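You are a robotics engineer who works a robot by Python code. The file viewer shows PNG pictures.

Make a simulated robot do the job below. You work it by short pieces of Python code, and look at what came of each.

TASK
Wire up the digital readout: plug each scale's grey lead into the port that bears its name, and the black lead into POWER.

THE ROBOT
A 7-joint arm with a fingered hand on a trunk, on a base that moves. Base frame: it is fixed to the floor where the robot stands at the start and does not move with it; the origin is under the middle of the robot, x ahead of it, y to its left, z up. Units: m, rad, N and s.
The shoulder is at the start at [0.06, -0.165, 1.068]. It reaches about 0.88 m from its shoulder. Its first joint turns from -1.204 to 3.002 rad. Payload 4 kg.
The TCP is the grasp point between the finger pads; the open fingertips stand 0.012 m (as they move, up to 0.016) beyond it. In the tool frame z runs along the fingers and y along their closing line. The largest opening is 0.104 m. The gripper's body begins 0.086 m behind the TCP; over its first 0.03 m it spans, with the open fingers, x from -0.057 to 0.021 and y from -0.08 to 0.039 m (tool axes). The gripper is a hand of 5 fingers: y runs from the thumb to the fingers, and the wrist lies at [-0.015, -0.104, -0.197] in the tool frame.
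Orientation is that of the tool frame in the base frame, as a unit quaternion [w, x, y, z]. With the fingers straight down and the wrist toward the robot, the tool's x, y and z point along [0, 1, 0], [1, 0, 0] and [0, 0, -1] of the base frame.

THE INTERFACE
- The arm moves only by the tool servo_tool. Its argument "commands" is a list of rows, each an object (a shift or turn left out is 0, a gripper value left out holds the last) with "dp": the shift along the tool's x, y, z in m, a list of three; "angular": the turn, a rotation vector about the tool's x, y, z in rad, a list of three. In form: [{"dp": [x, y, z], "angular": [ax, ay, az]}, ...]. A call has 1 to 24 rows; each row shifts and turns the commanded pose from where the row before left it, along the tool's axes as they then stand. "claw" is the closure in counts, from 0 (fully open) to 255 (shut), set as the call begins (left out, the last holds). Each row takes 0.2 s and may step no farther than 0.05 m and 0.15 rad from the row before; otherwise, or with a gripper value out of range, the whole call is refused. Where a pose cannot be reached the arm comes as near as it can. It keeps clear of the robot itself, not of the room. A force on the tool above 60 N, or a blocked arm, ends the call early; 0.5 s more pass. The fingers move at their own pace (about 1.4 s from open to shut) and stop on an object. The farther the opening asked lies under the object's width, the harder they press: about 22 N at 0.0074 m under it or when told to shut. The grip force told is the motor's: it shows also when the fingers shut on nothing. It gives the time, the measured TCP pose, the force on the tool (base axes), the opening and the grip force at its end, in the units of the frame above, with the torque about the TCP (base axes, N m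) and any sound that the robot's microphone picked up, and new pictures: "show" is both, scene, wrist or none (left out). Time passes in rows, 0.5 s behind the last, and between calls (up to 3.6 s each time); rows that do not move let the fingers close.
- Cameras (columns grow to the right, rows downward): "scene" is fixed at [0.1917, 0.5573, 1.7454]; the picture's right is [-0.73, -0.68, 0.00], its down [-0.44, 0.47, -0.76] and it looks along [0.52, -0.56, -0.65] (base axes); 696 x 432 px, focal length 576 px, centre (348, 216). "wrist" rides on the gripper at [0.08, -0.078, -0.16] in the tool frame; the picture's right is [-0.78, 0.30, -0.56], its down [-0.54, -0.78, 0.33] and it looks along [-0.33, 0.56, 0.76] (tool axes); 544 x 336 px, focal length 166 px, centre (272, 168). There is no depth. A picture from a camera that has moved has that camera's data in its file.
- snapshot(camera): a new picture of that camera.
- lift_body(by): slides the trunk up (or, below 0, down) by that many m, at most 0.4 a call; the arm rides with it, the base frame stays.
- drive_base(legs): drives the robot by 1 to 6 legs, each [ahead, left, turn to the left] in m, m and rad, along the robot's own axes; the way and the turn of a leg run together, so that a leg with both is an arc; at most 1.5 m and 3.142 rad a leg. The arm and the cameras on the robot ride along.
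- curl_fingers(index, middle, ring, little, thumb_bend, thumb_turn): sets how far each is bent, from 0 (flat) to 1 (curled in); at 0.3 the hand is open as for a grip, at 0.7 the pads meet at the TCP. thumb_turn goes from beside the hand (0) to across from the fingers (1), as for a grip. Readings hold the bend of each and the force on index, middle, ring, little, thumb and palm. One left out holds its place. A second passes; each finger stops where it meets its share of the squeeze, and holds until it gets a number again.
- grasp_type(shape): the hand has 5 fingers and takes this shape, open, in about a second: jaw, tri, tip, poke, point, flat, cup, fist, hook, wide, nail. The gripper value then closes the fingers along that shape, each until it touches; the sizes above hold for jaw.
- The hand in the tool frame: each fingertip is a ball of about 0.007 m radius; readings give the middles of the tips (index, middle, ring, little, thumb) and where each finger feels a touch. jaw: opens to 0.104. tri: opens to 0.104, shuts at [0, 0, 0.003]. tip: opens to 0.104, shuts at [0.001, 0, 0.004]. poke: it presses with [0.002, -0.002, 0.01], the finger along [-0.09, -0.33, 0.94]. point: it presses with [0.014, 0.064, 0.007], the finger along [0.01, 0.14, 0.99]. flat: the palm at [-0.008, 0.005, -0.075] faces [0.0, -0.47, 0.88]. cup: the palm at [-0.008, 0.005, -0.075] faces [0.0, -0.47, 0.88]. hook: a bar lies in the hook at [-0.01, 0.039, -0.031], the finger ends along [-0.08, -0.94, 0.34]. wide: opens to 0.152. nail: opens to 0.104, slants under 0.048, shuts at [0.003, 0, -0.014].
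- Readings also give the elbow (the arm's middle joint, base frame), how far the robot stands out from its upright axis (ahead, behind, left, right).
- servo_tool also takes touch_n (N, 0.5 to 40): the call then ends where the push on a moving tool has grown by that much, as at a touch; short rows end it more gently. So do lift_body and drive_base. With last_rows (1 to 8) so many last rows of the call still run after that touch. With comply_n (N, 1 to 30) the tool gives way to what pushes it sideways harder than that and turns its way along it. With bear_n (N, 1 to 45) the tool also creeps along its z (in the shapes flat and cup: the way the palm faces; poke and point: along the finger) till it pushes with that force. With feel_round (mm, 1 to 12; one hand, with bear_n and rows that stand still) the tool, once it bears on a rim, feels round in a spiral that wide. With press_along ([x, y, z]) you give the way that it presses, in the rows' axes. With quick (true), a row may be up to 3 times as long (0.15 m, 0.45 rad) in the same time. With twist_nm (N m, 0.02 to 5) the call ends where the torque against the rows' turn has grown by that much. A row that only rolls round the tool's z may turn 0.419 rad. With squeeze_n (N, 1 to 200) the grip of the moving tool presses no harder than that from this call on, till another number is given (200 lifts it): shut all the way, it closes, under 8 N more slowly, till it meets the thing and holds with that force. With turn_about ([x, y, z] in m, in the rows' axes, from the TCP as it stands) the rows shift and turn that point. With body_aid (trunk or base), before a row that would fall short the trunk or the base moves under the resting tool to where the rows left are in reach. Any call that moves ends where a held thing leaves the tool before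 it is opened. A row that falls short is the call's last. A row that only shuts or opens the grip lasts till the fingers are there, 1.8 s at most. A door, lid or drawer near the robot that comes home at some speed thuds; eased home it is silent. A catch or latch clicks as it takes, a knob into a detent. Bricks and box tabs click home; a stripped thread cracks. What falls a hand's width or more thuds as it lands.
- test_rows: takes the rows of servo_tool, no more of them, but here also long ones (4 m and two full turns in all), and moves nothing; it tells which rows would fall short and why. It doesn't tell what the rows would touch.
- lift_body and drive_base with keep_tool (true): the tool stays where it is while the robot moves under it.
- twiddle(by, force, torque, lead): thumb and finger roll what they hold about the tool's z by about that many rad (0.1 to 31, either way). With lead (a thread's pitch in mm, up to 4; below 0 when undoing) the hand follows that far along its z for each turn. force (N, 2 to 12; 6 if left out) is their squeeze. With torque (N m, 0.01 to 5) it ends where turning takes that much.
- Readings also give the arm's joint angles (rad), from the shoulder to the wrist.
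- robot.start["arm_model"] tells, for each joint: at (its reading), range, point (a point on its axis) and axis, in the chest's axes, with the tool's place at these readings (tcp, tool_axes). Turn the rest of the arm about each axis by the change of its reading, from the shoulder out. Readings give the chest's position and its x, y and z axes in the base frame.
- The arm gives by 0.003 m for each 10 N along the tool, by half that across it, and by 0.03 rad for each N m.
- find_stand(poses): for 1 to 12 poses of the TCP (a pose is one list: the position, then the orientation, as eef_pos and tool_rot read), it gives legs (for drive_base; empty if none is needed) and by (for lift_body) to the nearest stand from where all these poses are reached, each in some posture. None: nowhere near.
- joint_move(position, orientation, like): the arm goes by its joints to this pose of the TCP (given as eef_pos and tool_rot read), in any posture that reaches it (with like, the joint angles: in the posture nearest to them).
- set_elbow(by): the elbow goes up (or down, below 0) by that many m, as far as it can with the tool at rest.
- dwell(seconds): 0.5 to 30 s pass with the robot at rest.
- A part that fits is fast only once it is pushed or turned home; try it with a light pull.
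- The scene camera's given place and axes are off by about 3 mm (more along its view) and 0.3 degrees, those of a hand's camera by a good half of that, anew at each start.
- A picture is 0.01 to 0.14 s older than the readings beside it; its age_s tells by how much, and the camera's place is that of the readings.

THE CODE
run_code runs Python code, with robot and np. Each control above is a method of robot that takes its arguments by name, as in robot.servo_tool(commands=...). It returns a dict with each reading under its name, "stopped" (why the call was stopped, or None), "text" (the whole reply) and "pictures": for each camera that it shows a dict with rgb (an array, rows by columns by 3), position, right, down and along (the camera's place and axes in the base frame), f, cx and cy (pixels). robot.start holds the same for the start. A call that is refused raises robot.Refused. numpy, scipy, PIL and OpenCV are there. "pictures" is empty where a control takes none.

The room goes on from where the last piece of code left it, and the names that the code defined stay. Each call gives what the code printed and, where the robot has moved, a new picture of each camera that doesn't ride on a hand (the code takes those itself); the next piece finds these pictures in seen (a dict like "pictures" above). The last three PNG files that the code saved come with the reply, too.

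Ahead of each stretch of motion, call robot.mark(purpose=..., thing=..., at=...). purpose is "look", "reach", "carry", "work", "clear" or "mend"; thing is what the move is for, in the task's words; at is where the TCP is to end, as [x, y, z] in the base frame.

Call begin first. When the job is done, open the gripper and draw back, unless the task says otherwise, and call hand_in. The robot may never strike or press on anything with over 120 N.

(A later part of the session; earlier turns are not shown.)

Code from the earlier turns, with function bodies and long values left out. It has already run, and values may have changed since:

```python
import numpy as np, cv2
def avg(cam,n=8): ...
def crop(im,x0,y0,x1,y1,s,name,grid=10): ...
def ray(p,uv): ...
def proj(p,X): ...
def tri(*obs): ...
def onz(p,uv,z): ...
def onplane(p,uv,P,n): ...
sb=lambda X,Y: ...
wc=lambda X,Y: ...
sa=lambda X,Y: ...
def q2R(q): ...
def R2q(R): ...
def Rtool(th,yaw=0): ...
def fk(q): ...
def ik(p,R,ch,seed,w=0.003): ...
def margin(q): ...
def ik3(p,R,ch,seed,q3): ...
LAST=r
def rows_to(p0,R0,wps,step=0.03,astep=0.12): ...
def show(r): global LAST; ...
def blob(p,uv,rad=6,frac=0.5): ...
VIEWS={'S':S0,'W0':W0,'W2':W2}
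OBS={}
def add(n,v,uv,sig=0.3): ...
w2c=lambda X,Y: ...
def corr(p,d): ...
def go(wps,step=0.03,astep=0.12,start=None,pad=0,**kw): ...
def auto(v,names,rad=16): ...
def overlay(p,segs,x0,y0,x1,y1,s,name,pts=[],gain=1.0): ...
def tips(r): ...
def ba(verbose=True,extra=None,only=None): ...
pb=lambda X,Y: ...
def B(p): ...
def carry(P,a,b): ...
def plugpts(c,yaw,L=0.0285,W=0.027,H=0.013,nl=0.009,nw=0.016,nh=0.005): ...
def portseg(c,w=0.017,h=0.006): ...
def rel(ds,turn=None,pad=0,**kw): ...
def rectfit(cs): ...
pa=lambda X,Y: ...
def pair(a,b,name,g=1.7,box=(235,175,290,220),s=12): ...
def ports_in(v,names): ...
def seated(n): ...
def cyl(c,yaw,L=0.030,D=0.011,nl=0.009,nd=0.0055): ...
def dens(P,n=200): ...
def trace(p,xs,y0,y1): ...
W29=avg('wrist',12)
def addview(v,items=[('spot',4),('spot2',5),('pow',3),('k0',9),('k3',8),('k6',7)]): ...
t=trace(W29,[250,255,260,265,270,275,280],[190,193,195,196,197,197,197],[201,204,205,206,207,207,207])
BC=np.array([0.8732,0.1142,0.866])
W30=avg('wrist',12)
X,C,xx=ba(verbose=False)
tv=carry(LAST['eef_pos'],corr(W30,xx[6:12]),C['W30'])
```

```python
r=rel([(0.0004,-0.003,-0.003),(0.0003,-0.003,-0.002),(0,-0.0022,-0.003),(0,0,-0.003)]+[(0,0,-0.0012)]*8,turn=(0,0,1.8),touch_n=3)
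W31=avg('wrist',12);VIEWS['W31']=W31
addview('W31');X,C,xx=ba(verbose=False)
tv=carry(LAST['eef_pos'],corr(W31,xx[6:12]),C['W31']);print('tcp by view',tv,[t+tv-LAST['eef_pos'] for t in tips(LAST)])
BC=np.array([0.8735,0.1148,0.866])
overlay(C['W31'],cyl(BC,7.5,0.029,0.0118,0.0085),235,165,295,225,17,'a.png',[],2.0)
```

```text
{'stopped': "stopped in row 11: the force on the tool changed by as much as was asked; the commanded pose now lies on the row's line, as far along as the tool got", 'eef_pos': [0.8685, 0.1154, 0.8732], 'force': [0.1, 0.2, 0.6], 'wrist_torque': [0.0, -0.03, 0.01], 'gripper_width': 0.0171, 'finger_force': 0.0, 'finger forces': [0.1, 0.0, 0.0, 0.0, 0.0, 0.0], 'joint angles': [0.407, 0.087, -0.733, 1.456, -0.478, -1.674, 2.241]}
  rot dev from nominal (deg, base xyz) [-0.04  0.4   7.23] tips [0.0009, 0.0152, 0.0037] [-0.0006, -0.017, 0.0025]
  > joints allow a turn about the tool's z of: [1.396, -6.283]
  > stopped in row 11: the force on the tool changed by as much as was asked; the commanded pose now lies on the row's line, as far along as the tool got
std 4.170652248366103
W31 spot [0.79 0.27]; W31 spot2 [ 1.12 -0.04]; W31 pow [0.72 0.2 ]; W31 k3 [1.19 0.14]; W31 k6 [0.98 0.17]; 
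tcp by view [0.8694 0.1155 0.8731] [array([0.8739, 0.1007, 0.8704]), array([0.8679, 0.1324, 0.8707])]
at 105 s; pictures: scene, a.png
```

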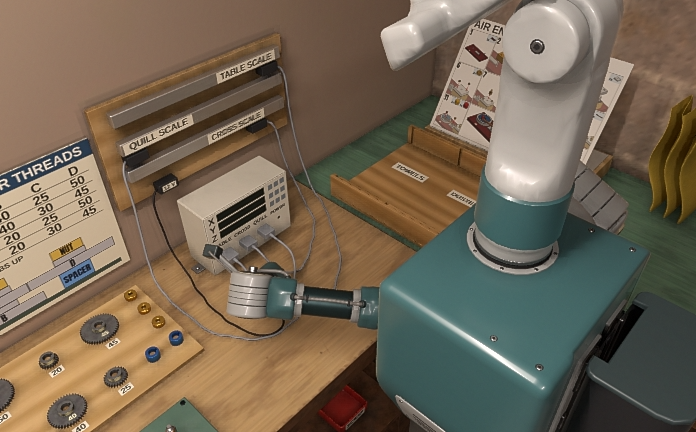

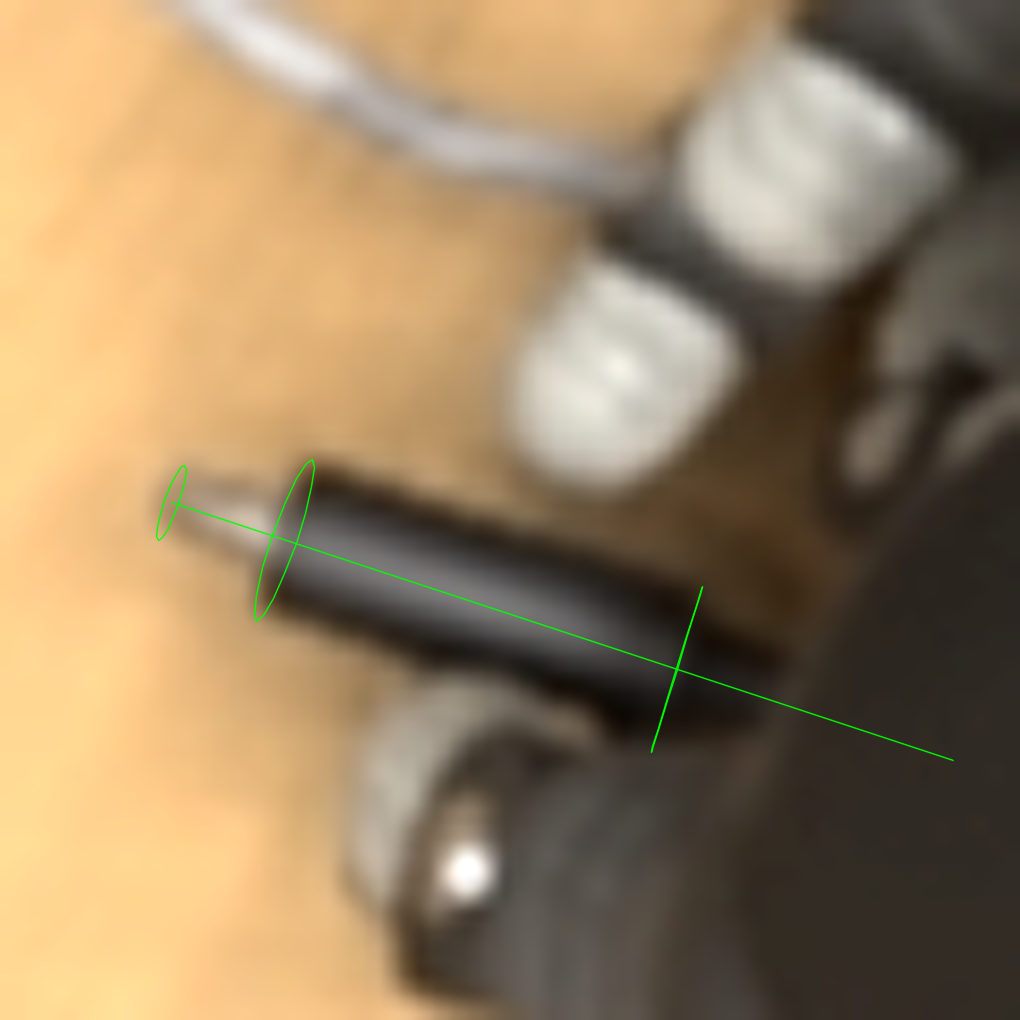

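```python
r=rel([(0,-0.0004,-0.001),(0,-0.0004,-0.001)],pad=2)
r=robot.servo_tool(commands=[{'dp':[0,0,0]}]*4,claw=255);show(r)
W32=avg('wrist',12);VIEWS['W32']=W32;G4=r
addview('W32');X,C,xx=ba(verbose=False)
tv=carry(LAST['eef_pos'],corr(W32,xx[6:12]),C['W32']);print('tcp by view',tv,[t+tv-LAST['eef_pos'] for t in tips(LAST)])
overlay(C['W32'],cyl(BC,7.5,0.029,0.0118,0.0085),235,172,290,222,19,'a.png',[],2.0)
```

```text
{'stopped': None, 'eef_pos': [0.8686, 0.1155, 0.8727], 'force': [-0.5, 0.6, 2.5], 'wrist_torque': [0.01, 0.02, 0.07], 'gripper_width': 0.0175, 'finger_force': 0.0, 'finger forces': [0.0, 0.1, 0.0, 0.0, 3.1, 0.0], 'joint angles': [0.407, 0.086, -0.731, 1.452, -0.476, -1.669, 2.243]}
  rot dev from nominal (deg, base xyz) [0.04 0.26 7.38] tips [0.0009, 0.0171, 0.0041] [-0.0006, -0.017, 0.0025]
  > mean force: [-0.95, 0.4, 3.62]
  > touch: [-, -, -, -, [-0.006, -0.018, 0.0113]]
  > joints allow a turn about the tool's z of: [1.396, -6.283]
{'stopped': None, 'eef_pos': [0.8699, 0.1135, 0.8735], 'force': [1.5, -0.1, 4.3], 'wrist_torque': [0.04, 0.0, 0.04], 'gripper_width': 0.0017, 'finger_force': 4.6, 'finger forces': [7.2, 0.0, 0.0, 0.1, 6.3, 0.0], 'joint angles': [0.408, 0.086, -0.733, 1.452, -0.48, -1.669, 2.243]}
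  rot dev from nominal (deg, base xyz) [-0.07  0.14  7.34] tips [0.001, 0.0088, 0.0042] [-0.0001, -0.0111, 0.0038]
  > mean force: [-0.27, 0.41, 3.99]
  > touch: [[-0.0002, 0.0043, 0.0052], -, -, -, [-0.0002, -0.0063, 0.0058]]
  > joints allow a turn about the tool's z of: [1.396, -6.283]
std 2.8033505974210953
W32 spot [0.23 0.83]; W32 spot2 [1.1  0.91]; W32 pow [0.2  1.07]; W32 k3 [0.18 1.83]; W32 k6 [0.24 1.66]; 
tcp by view [0.8704 0.1132 0.8744] [array([0.8745, 0.1048, 0.8712]), array([0.8708, 0.1244, 0.871 ])]
at 108 s; pictures: scene, a.png
```

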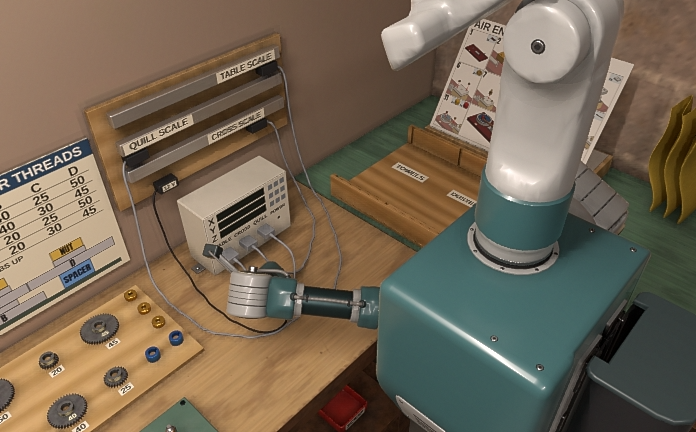

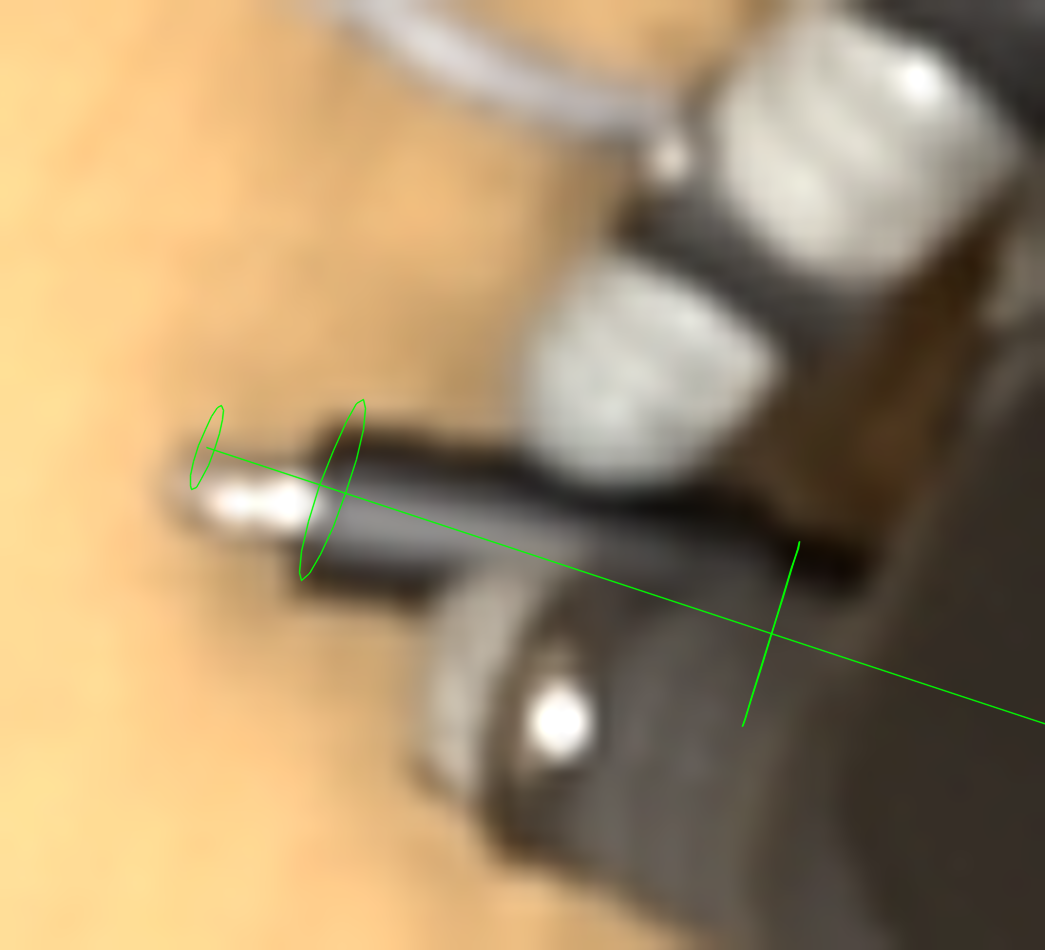

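```python
ch=np.array(LAST['chest position']);qn=np.array(LAST['joint angles'])
for th in (0,5,10):
  for p,yw in [((0.862,0.139,0.855),5),((0.862,0.139,0.91),5),((0.90,-0.054,0.93),0),((0.955,-0.054,0.90),0)]:
    out=[]
    for q3 in (-0.4,-0.7,-1.0):
        q,e,el=ik3(np.array(p),Rtool(th,yw),ch,qn,q3);out.append((margin(q).round(2),q.round(2).tolist(),round(e,4),el.round(2).tolist()))
    print(th,p,max(out))
rows=rows_to(LAST['eef_pos'],q2R(LAST['tool_rot']),[((0.865,0.139,0.92),Rtool(3,5)),((0.862,0.139,0.858),Rtool(3,5)),((0.87,0.12,0.93),Rtool(3,3)),((0.90,-0.054,0.92),Rtool(3,0)),((0.955,-0.054,0.90),Rtool(3,0))],0.045,0.14)
print(len(rows),robot.test_rows(commands=rows)['text'])
print('readout top',onplane(C['S'],sb(268,552),np.array([0.977,0,0]),np.array([1,0,0])),onplane(C['S'],sb(922,172),np.array([0.977,0,0]),np.array([1,0,0])))
print('board',tri((C['S'],np.array([80+640/5,20+575/5])),(C['W0'],wc(865,225))))
```

```text
0 (0.862, 0.139, 0.855) (np.float64(0.17), [0.59, -0.24, -0.4, 0.98, -0.58, -1.83, 1.85], np.float64(0.0), [0.55, 0.1, 1.06])
0 (0.862, 0.139, 0.91) (np.float64(0.05), [0.61, -0.23, -0.4, 1.13, -0.6, -1.96, 1.75], np.float64(0.0), [0.55, 0.1, 1.06])
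0 (0.9, -0.054, 0.93) (np.float64(0.1), [0.92, 0.43, -1.0, 1.19, 0.38, -1.91, 2.06], np.float64(0.0), [0.61, -0.11, 1.14])
0 (0.955, -0.054, 0.9) (np.float64(0.33), [1.02, 0.24, -1.0, 0.72, 0.32, -1.68, 1.96], np.float64(0.0), [0.64, -0.05, 1.16])
5 (0.862, 0.139, 0.855) (np.float64(0.17), [0.53, -0.23, -0.4, 1.07, -0.63, -1.78, 1.88], np.float64(0.0), [0.53, 0.1, 1.05])
5 (0.862, 0.139, 0.91) (np.float64(0.09), [0.55, -0.23, -0.4, 1.21, -0.65, -1.92, 1.78], np.float64(0.0), [0.54, 0.1, 1.05])
5 (0.9, -0.054, 0.93) (np.float64(0.13), [0.89, 0.47, -1.0, 1.28, 0.35, -1.88, 2.13], np.float64(0.0), [0.6, -0.12, 1.13])
5 (0.955, -0.054, 0.9) (np.float64(0.34), [0.97, 0.3, -1.0, 0.86, 0.29, -1.67, 2.04], np.float64(0.0), [0.63, -0.07, 1.14])
10 (0.862, 0.139, 0.855) (np.float64(0.17), [0.57, -0.06, -0.7, 1.15, -0.33, -1.83, 2.09], np.float64(0.0), [0.55, 0.05, 1.04])
10 (0.862, 0.139, 0.91) (np.float64(0.15), [0.49, -0.23, -0.4, 1.29, -0.7, -1.86, 1.81], np.float64(0.0), [0.52, 0.1, 1.04])
10 (0.9, -0.054, 0.93) (np.float64(0.16), [0.85, 0.5, -1.0, 1.35, 0.32, -1.85, 2.2], np.float64(0.0), [0.59, -0.13, 1.13])
10 (0.955, -0.054, 0.9) (np.float64(0.36), [0.74, 0.13, -0.4, 0.98, -0.31, -1.65, 1.83], np.float64(0.0), [0.59, -0.02, 1.09])
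14 every row is in reach
fingertips at the last pose, as now bent (base frame): [[0.955, -0.063, 0.892], [0.942, -0.05, 0.949], [0.926, -0.047, 0.956], [0.915, -0.047, 0.961], [0.954, -0.043, 0.893]]
readout top [0.977  0.1293 1.0204] [ 0.977  -0.0845  1.0198]
board (array([1.0802, 0.0238, 1.1165]), [array([-0.33,  0.62]), array([0.29, 0.  ])])
at 108 s; pictures: scene
```

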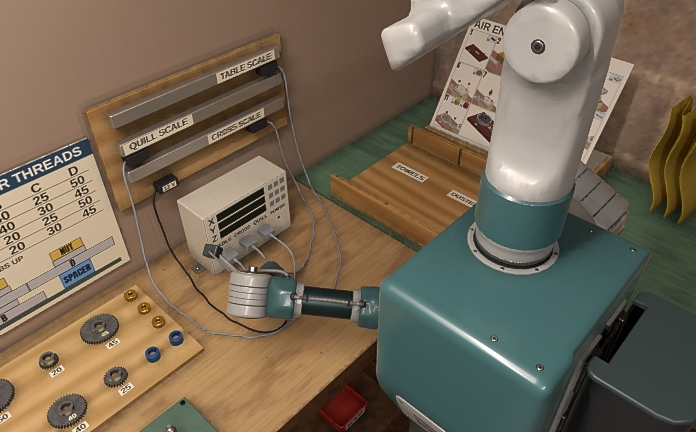

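```python
robot.mark(purpose='mend',thing="black lead, slid clear of the grey lead for a nail grip",at=[0.869,0.139,0.875])
r=rel([(0,0.001,0.002),(0,0.005,0.001),(0,0.007,0),(0,0.007,0),(0,0.005,0)],pad=2)
W33=avg('wrist',12);VIEWS['W33']=W33
pair(W32,W33,'a.png',g=2.0,box=(232,172,292,219))
crop(W33['rgb'],0,0,544,336,2,'c.png',0)
```

```text
{'stopped': None, 'eef_pos': [0.8683, 0.1369, 0.8745], 'force': [-0.1, -1.4, 0.7], 'wrist_torque': [-0.03, -0.01, 0.0], 'gripper_width': 0.0017, 'finger_force': 5.0, 'finger forces': [6.5, 0.0, 0.1, 0.0, 4.8, 0.0], 'joint angles': [0.422, 0.031, -0.749, 1.41, -0.504, -1.686, 2.255]}
  rot dev from nominal (deg, base xyz) [-0.04  0.4   7.23] tips [0.001, 0.0088, 0.0042] [-0.0014, -0.0111, 0.0033]
  > mean force: [-0.08, -1.29, 2.02]
  > touch: [[0.0001, 0.0051, 0.0058], -, -, -, [-0.0012, -0.0064, 0.0061]]
  > joints allow a turn about the tool's z of: [1.396, -6.283]
std 3.6849167866283175
at 110 s; pictures: scene, a.png, c.png
```

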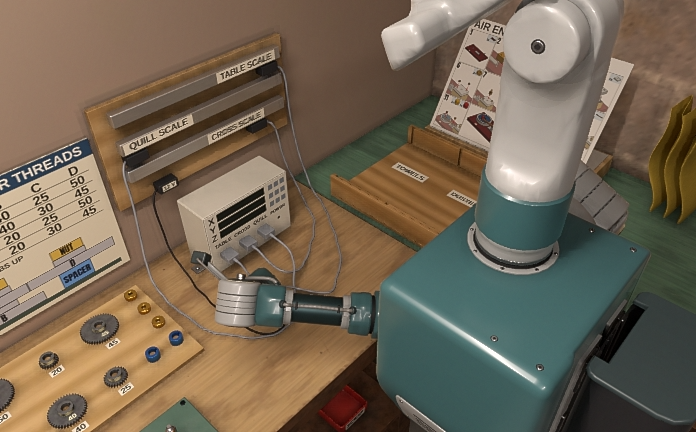

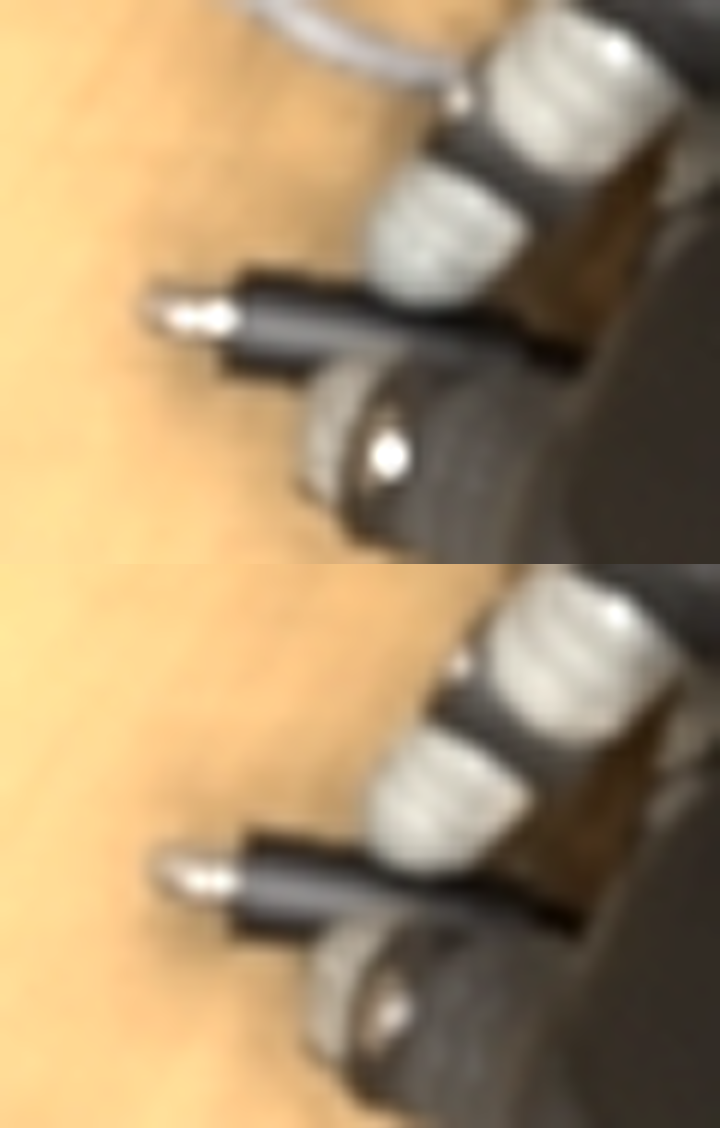

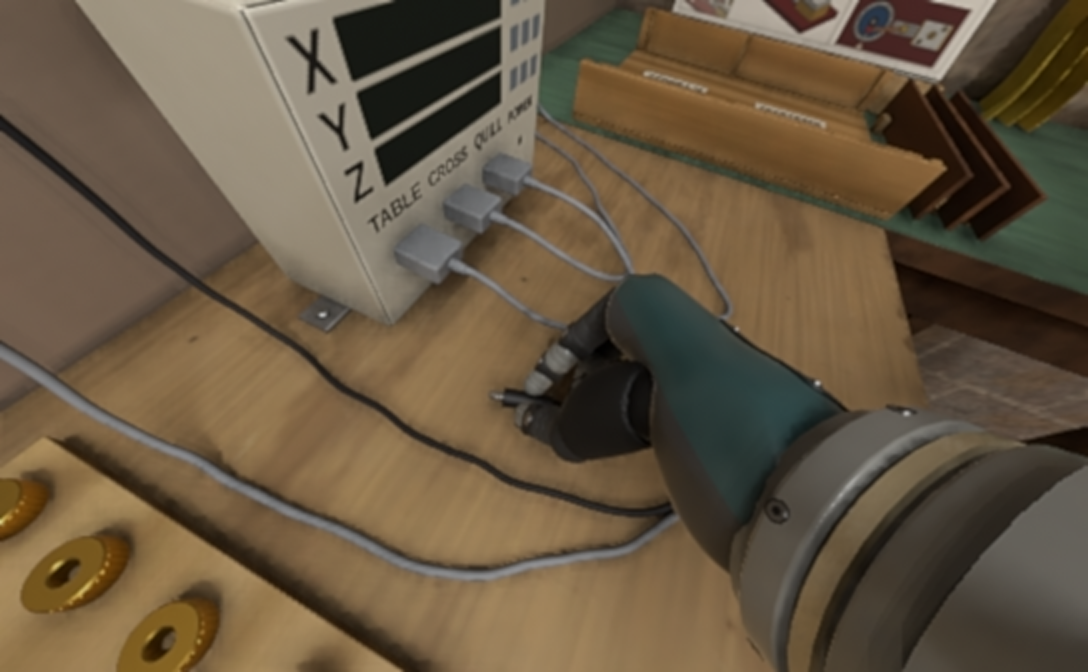

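```python
r=rel([(0,0,0),(0,0,0.002)],claw=195)
r=go([((0.868,0.138,0.895),Rtool(25,9),0.012),((0.862,0.137,0.91),Rtool(3,15),0.01)],astep=0.1,claw=140)
r=robot.grasp_type(shape='nail');show(r);print(r['fingertips'],r['bend'])
W34=avg('wrist',12);VIEWS['W34']=W34
crop(W34['rgb'],0,0,544,336,2,'c.png',0)
u=proj(corr(W34,xx[6:12]),[0.8735,0.138,0.866]).astype(int)
overlay(corr(W34,xx[6:12]),cyl([0.8735,0.138,0.866],15,0.029,0.0112,0.0085),u[0]-30,u[1]-22,u[0]+30,u[1]+22,17,'a.png',[],2.0)
```

```text
{'stopped': None, 'eef_pos': [0.8699, 0.1379, 0.8774], 'force': [0.0, 0.1, 0.0], 'wrist_torque': [-0.01, 0.02, -0.02], 'gripper_width': 0.0259, 'finger_force': 0.0, 'finger forces': [0.0, 0.0, 0.0, 0.0, 0.0, 0.0], 'joint angles': [0.424, 0.031, -0.747, 1.415, -0.504, -1.689, 2.251]}
  rot dev from nominal (deg, base xyz) [-0.07  0.4   7.34] tips [-0.0004, 0.0195, 0.0039] [0.0001, -0.0209, 0.0026]
  > joints allow a turn about the tool's z of: [1.396, -6.283]
{'stopped': None, 'eef_pos': [0.8604, 0.1384, 0.9085], 'force': [-0.2, -0.1, -0.2], 'wrist_torque': [-0.01, 0.01, 0.0], 'gripper_width': 0.0465, 'finger_force': 0.0, 'finger forces': [0.0, 0.0, 0.1, 0.0, 0.1, 0.0], 'joint angles': [0.618, -0.023, -0.696, 1.307, -0.283, -1.972, 1.815]}
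  rot dev from nominal (deg, base xyz) [-3.37 26.84 14.83] tips [-0.0004, 0.0299, 0.0032] [-0.0003, -0.0315, 0.0033]
  > joints allow a turn about the tool's z of: [0.524, -4.887]
{'stopped': None, 'eef_pos': [0.8604, 0.1379, 0.9083], 'force': [-0.2, 0.4, 0.2], 'wrist_torque': [-0.04, 0.04, 0.01], 'gripper_width': 0.1021, 'finger_force': 0.0, 'finger forces': [0.1, 0.0, 0.0, 0.0, 0.0, 0.1], 'joint angles': [0.618, -0.023, -0.696, 1.306, -0.283, -1.97, 1.817]}
  rot dev from nominal (deg, base xyz) [-3.23 26.84 14.75] tips [-0.0003, 0.0568, 0.0024] [-0.0001, -0.0591, 0.0018]
[[-0.0003, 0.0568, 0.0024], [-0.0093, -0.0033, -0.0472], [-0.0243, -0.0072, -0.0563], [-0.0373, -0.0073, -0.062], [-0.0001, -0.0591, 0.0018]] [0.31, 0.93, 0.95, 0.96, 0.33, 0.97]
std 5.420807799607872
at 114 s; pictures: scene, c.png, a.png
```

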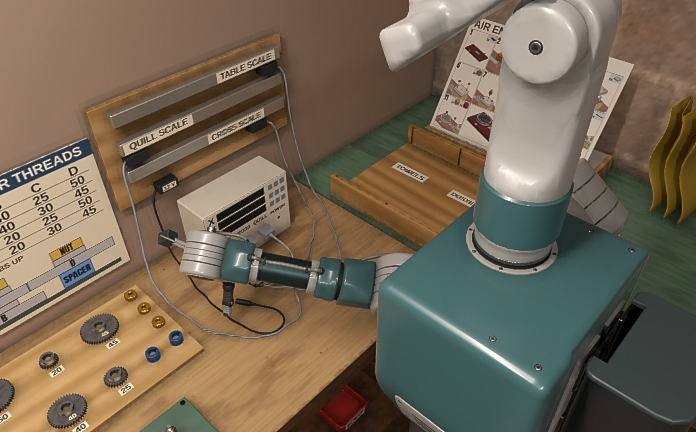

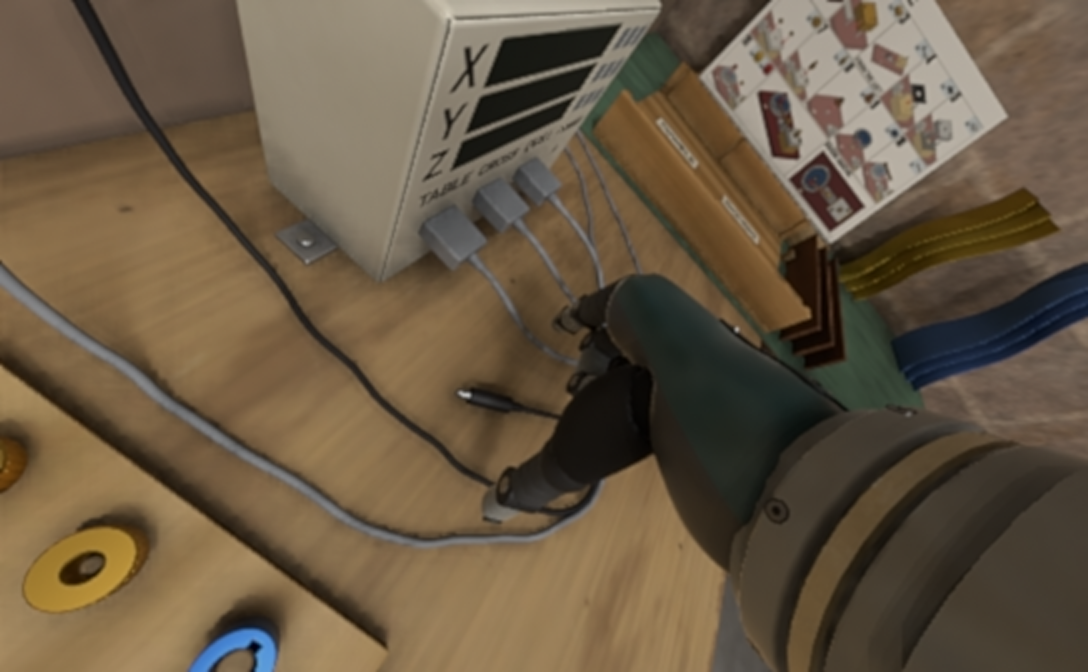

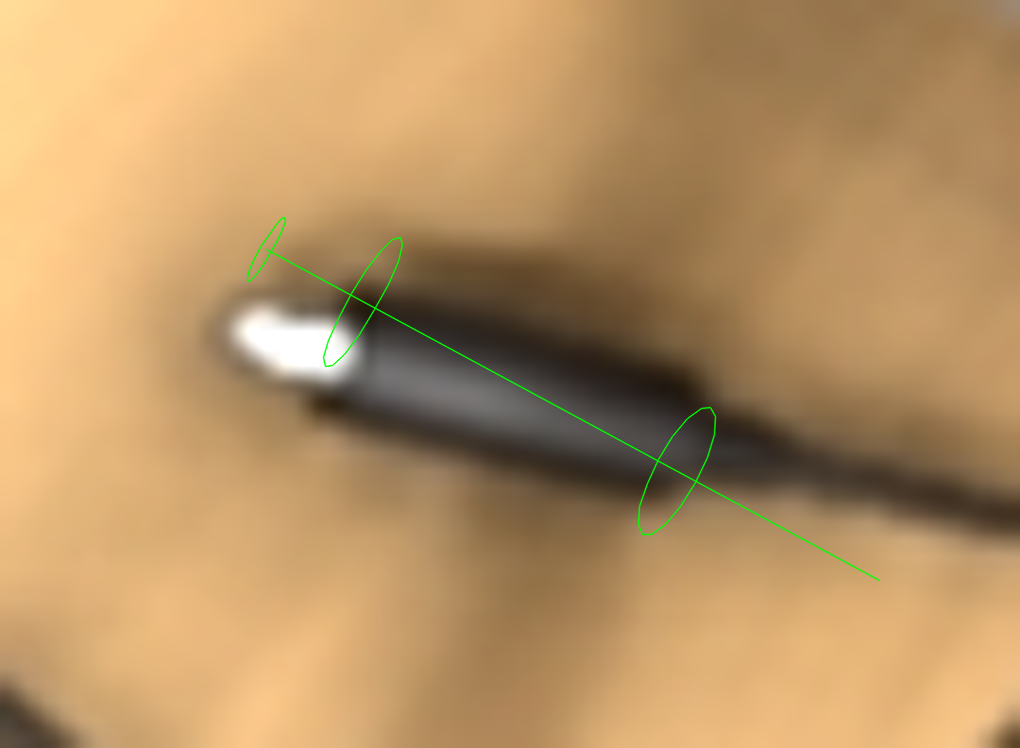

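```python
addview('W34',[('spot',4),('spot2',5)]);X,C,xx=ba(verbose=False)
f=lambda a,b:onz(C['W34'],np.array([u[0]-30+a/17,u[1]-22+b/17]),0.8657)
rear,front,tip=f(688,436),f(348,355),f(228,328)
print(rear,front,tip,np.linalg.norm(front-rear),np.linalg.norm(tip-front))
YB=np.degrees(np.arctan2(*(tip-rear)[1::-1]));BC=(rear+front)/2;print(YB,BC)
print('tcp by view',carry(LAST['eef_pos'],corr(W34,xx[6:12]),C['W34']))
overlay(C['W34'],cyl(BC,YB,0.029,0.0112,0.0085),u[0]-30,u[1]-22,u[0]+30,u[1]+22,17,'a.png',[],2.0)
S4=avg('scene',4);S4c=dict(C['S']);S4c['rgb']=S4['rgb'];us=proj(S4c,BC).astype(int)
overlay(S4c,cyl(BC,YB,0.029,0.0112,0.0085),us[0]-20,us[1]-15,us[0]+25,us[1]+15,22,'b.png',[],1.5)
for q3 in (-0.3,-0.6,-0.9):
    q,e,el=ik3(np.array([0.866,0.136,0.86]),Rtool(3,YB),ch,qn,q3);print(q.round(2),margin(q).round(2))
```

```text
W34 spot [0.26 0.43]; W34 spot2 [-0.19  0.44]; 
[0.8607 0.1308 0.8657] [0.886  0.1452 0.8657] [0.8942 0.15   0.8657] 0.029092692653236888 0.009506654779435545
29.840944479942802 [0.8734 0.138  0.8657]
tcp by view [0.8607 0.1375 0.9082]
std 0.6098961759406686
[ 0.39 -0.24 -0.3   1.28 -0.73 -1.56  1.37] 0.16
[ 0.49 -0.04 -0.6   1.28 -0.41 -1.69  1.57] 0.32
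[ 0.63  0.11 -0.9   1.28 -0.1  -1.74  1.79] 0.26
at 114 s; pictures: a.png, b.png
```

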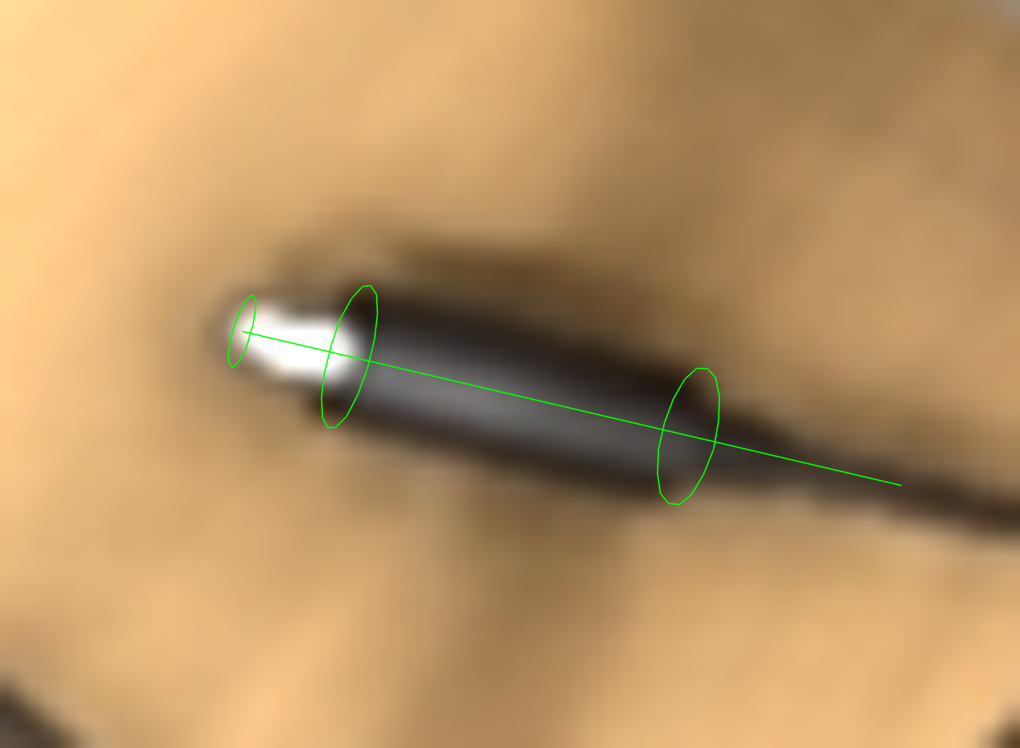

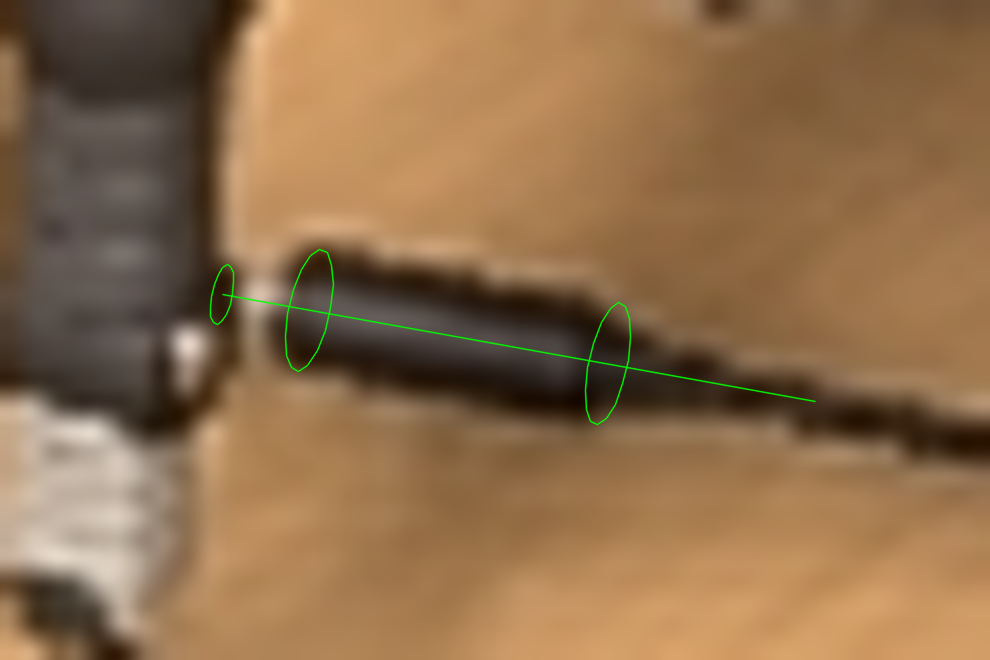

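```python
BC=np.array([0.8737,0.1382,0.8657]);YB=29.7;TN=4
ax=np.array([np.cos(np.radians(YB)),np.sin(np.radians(YB)),0]);lf=np.array([-ax[1],ax[0],0])
pin=BC-0.0065*ax
robot.mark(purpose='reach',thing="black lead",at=[0.866,0.134,0.858])
t=pin-0.002*ax-0.001*lf
r=go([((t[0],t[1],0.900),Rtool(TN,YB),0.01),((t[0],t[1],0.880),Rtool(TN,YB),0.007)],astep=0.06,claw=203)
print(r['fingertips'],r['bend'],tips(r))
W35=avg('wrist',12);VIEWS['W35']=W35
addview('W35',[('spot',4),('spot2',5)]);X,C,xx=ba(verbose=False)
tv=carry(LAST['eef_pos'],corr(W35,xx[6:12]),C['W35']);tp=[t_+tv-LAST['eef_pos'] for t_ in tips(LAST)];m=(tp[0]+tp[1])/2
print('tcp by view',tv,'mid',m,'along',(pin-m)@ax,'left',(pin-m)@lf)
overlay(C['W35'],cyl(BC,YB,0.029,0.0112,0.0085),225,160,305,235,13,'a.png',[(t_,0.007) for t_ in tp],2.0)
```

```text
{'stopped': None, 'eef_pos': [0.8654, 0.132, 0.8802], 'force': [0.0, 0.3, 0.3], 'wrist_torque': [0.0, 0.01, -0.02], 'gripper_width': 0.0198, 'finger_force': 0.2, 'finger forces': [0.0, 0.1, 0.0, 0.0, 0.0, 0.0], 'joint angles': [0.562, 0.066, -0.75, 1.367, -0.246, -1.778, 1.67]}
  rot dev from nominal (deg, base xyz) [-7.21 25.49 29.16] tips [0.0026, 0.0142, -0.0148] [0.0032, -0.0166, -0.0155]
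  > joints allow a turn about the tool's z of: [1.571, -4.014]
[[0.0026, 0.0142, -0.0148], [-0.0099, -0.0041, -0.0488], [-0.0243, -0.0072, -0.0563], [-0.0351, -0.0078, -0.0618], [0.0032, -0.0166, -0.0155]] [0.74, 0.93, 0.96, 0.97, 0.5, 1.0] [array([0.8738, 0.1206, 0.8952]), array([0.859 , 0.1476, 0.8958])]
std 4.941328714408085
W35 spot [0.88 1.82]; W35 spot2 [-1.75 -1.81]; 
tcp by view [0.866  0.1301 0.8787] mid [0.867  0.1322 0.894 ] along 0.0023001539308290207 left 0.0018797702406212777
at 117 s; pictures: scene, a.png
```

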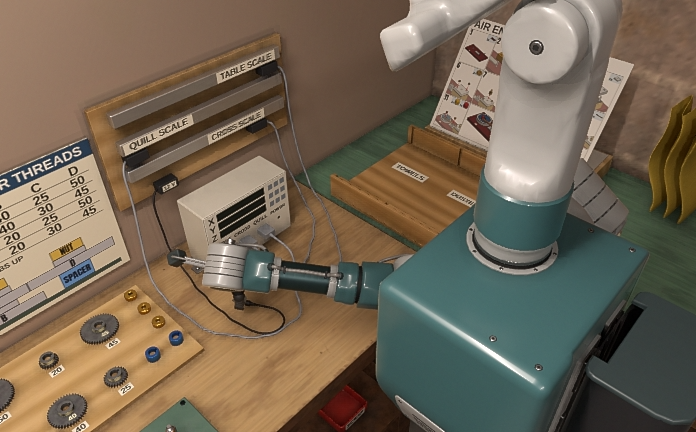

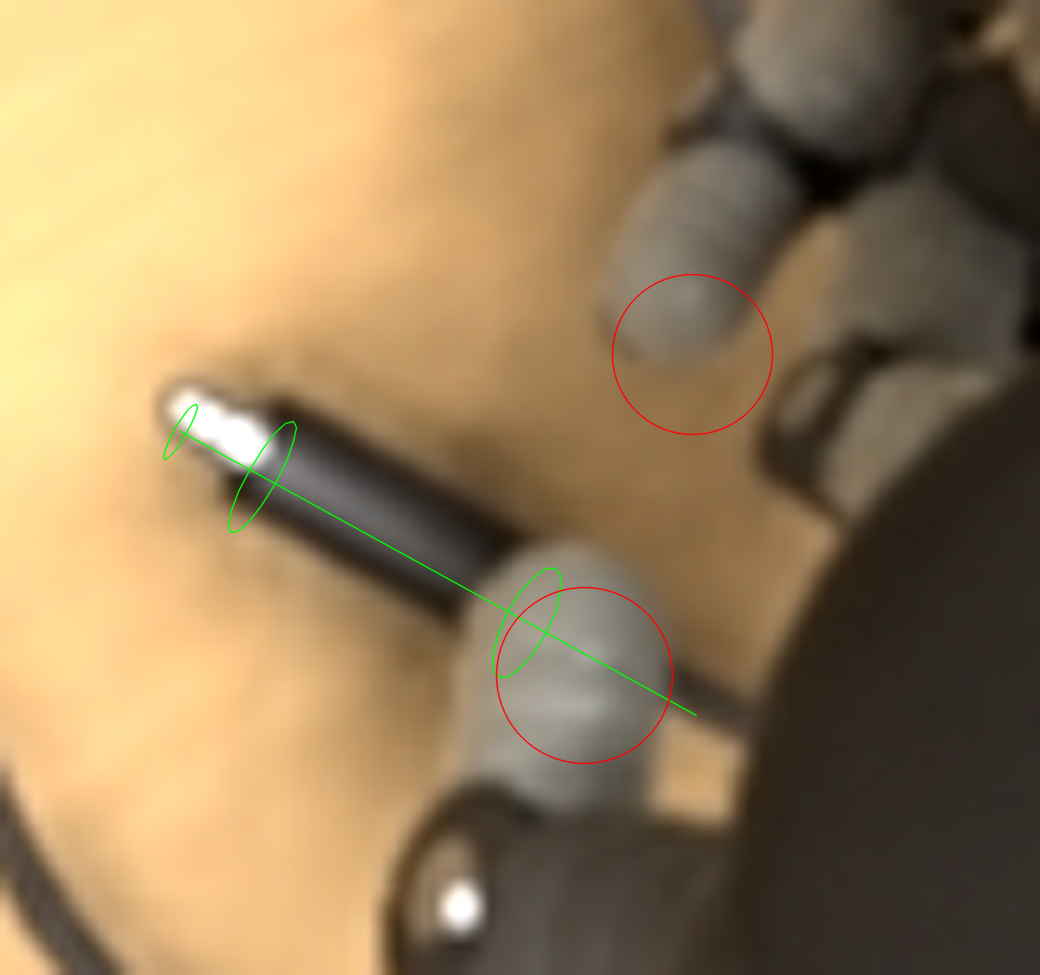

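```python
for n in ('spot','spot2'): OBS[n].pop('W35',None)
X,C,xx=ba(verbose=False)
c35=corr(W35,xx[6:12])
f=lambda a,b:onz(c35,np.array([225+a/13,160+b/13]),0.8657)
front,tip,mid=f(255,452),f(178,405),f(470,572)
print(front,tip,mid,np.degrees(np.arctan2(*(tip-mid)[1::-1])))
BC2=front-0.0147*ax;print(BC2,BC)
tp=tips(LAST);m=(tp[0]+tp[1])/2;pin2=BC2-0.0065*ax
print('along',(pin2-m)@ax,'left',(pin2-m)@lf)
overlay(c35,cyl(BC2,YB,0.029,0.0112,0.0085),225,160,305,235,13,'a.png',[(t_,0.007) for t_ in tp],2.0)
crop(W35['rgb'],0,0,544,336,2,'c.png',0)
```

```text
[0.8877 0.146  0.8657] [0.8951 0.1497 0.8657] [0.8671 0.1345 0.8657] 28.50746446763208
[0.8749 0.1387 0.8657] [0.8737 0.1382 0.8657]
along 0.0032058603631479696 left -0.0002300828443265281
at 117 s; pictures: a.png, c.png
```

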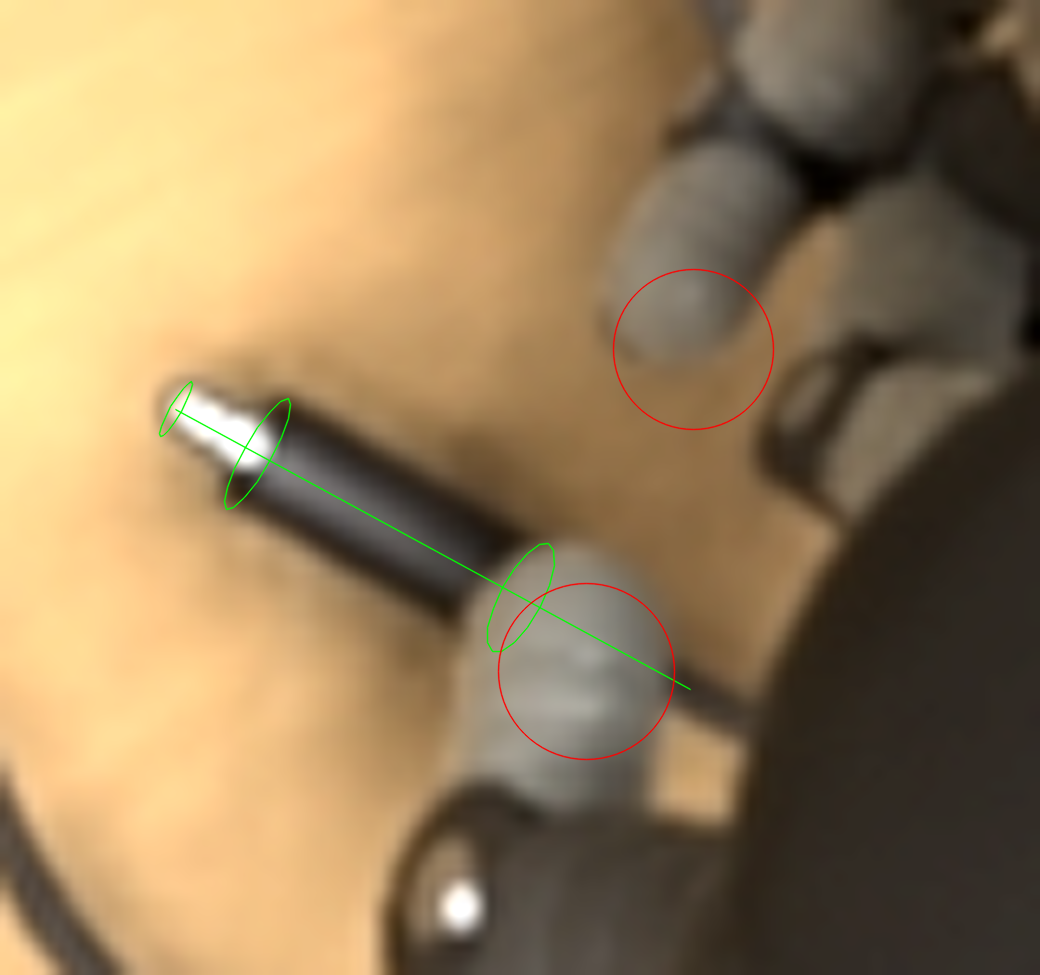

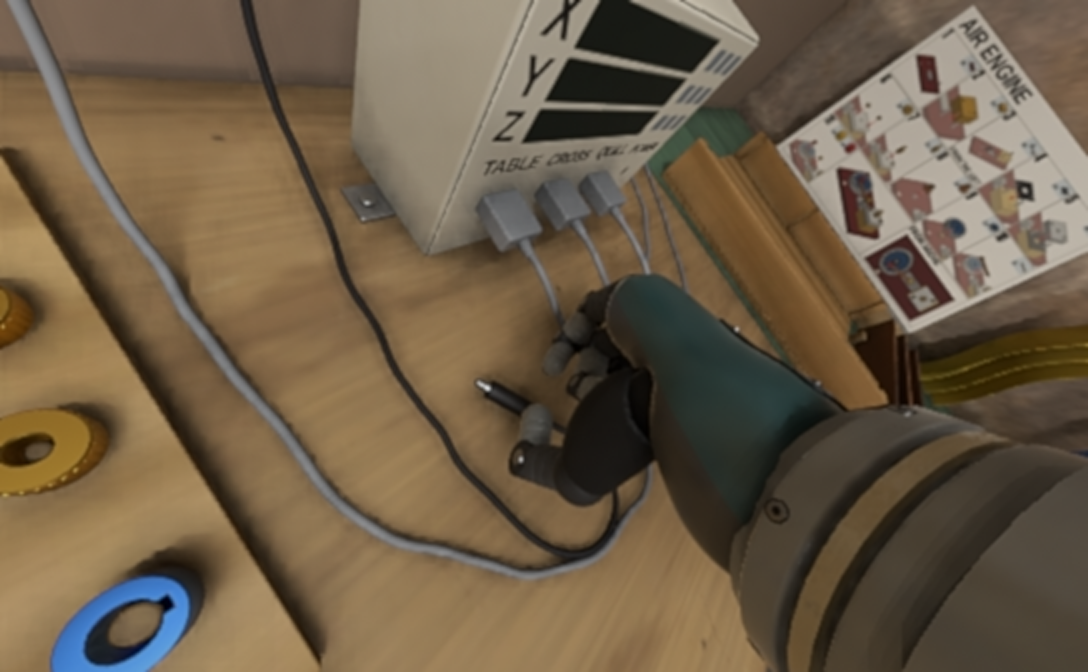

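```python
r=robot.dwell(seconds=0.5);show(r);print(r['fingertips'],r['bend'])
W35b=avg('wrist',8);c35b=corr(W35b,xx[6:12])
overlay(c35b,cyl(BC2,YB,0.029,0.0112,0.0085),225,160,305,235,13,'a.png',[(t_,0.007) for t_ in tips(LAST)],2.4)
R=q2R(LAST['tool_rot']);P=np.array(LAST['eef_pos'])
for nm,(a,b) in [('index',(672,305)),('thumb',(565,635))]:
    X_=onplane(c35b,np.array([225+a/13,160+b/13]),P+R@[0,0,-0.015],R[:,2]);print(nm,R.T@(X_-P))
S4=avg('scene',4);S4c=dict(C['S']);S4c['rgb']=S4['rgb']
overlay(S4c,cyl(BC2,YB,0.029,0.0112,0.0085),us[0]-25,us[1]-25,us[0]+25,us[1]+15,20,'b.png',[(t_,0.007) for t_ in tips(LAST)],1.8)
```

```text
{'stopped': None, 'eef_pos': [0.8654, 0.132, 0.8804], 'force': [-0.4, -0.3, -0.1], 'wrist_torque': [-0.01, -0.01, 0.0], 'gripper_width': 0.0212, 'finger_force': 0.0, 'finger forces': [0.0, 0.0, 0.1, 0.1, 0.0, 0.1], 'joint angles': [0.562, 0.066, -0.75, 1.367, -0.246, -1.78, 1.67]}
  rot dev from nominal (deg, base xyz) [-7.21 25.49 29.16] tips [0.004, 0.0182, -0.0137] [0.0019, -0.0179, -0.0151]
  > mean force: [-0.51, 0.33, -0.52]
[[0.004, 0.0182, -0.0137], [-0.0085, -0.0045, -0.0469], [-0.0251, -0.0072, -0.0553], [-0.0351, -0.0078, -0.0618], [0.0019, -0.0179, -0.0151]] [0.72, 0.93, 0.95, 0.96, 0.5, 1.0]
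std 2.9165947178866944
index [ 0.0061  0.0167 -0.015 ]
thumb [ 0.0058 -0.0147 -0.015 ]
std 0.6104409107430183
at 117 s; pictures: scene, a.png, b.png
```

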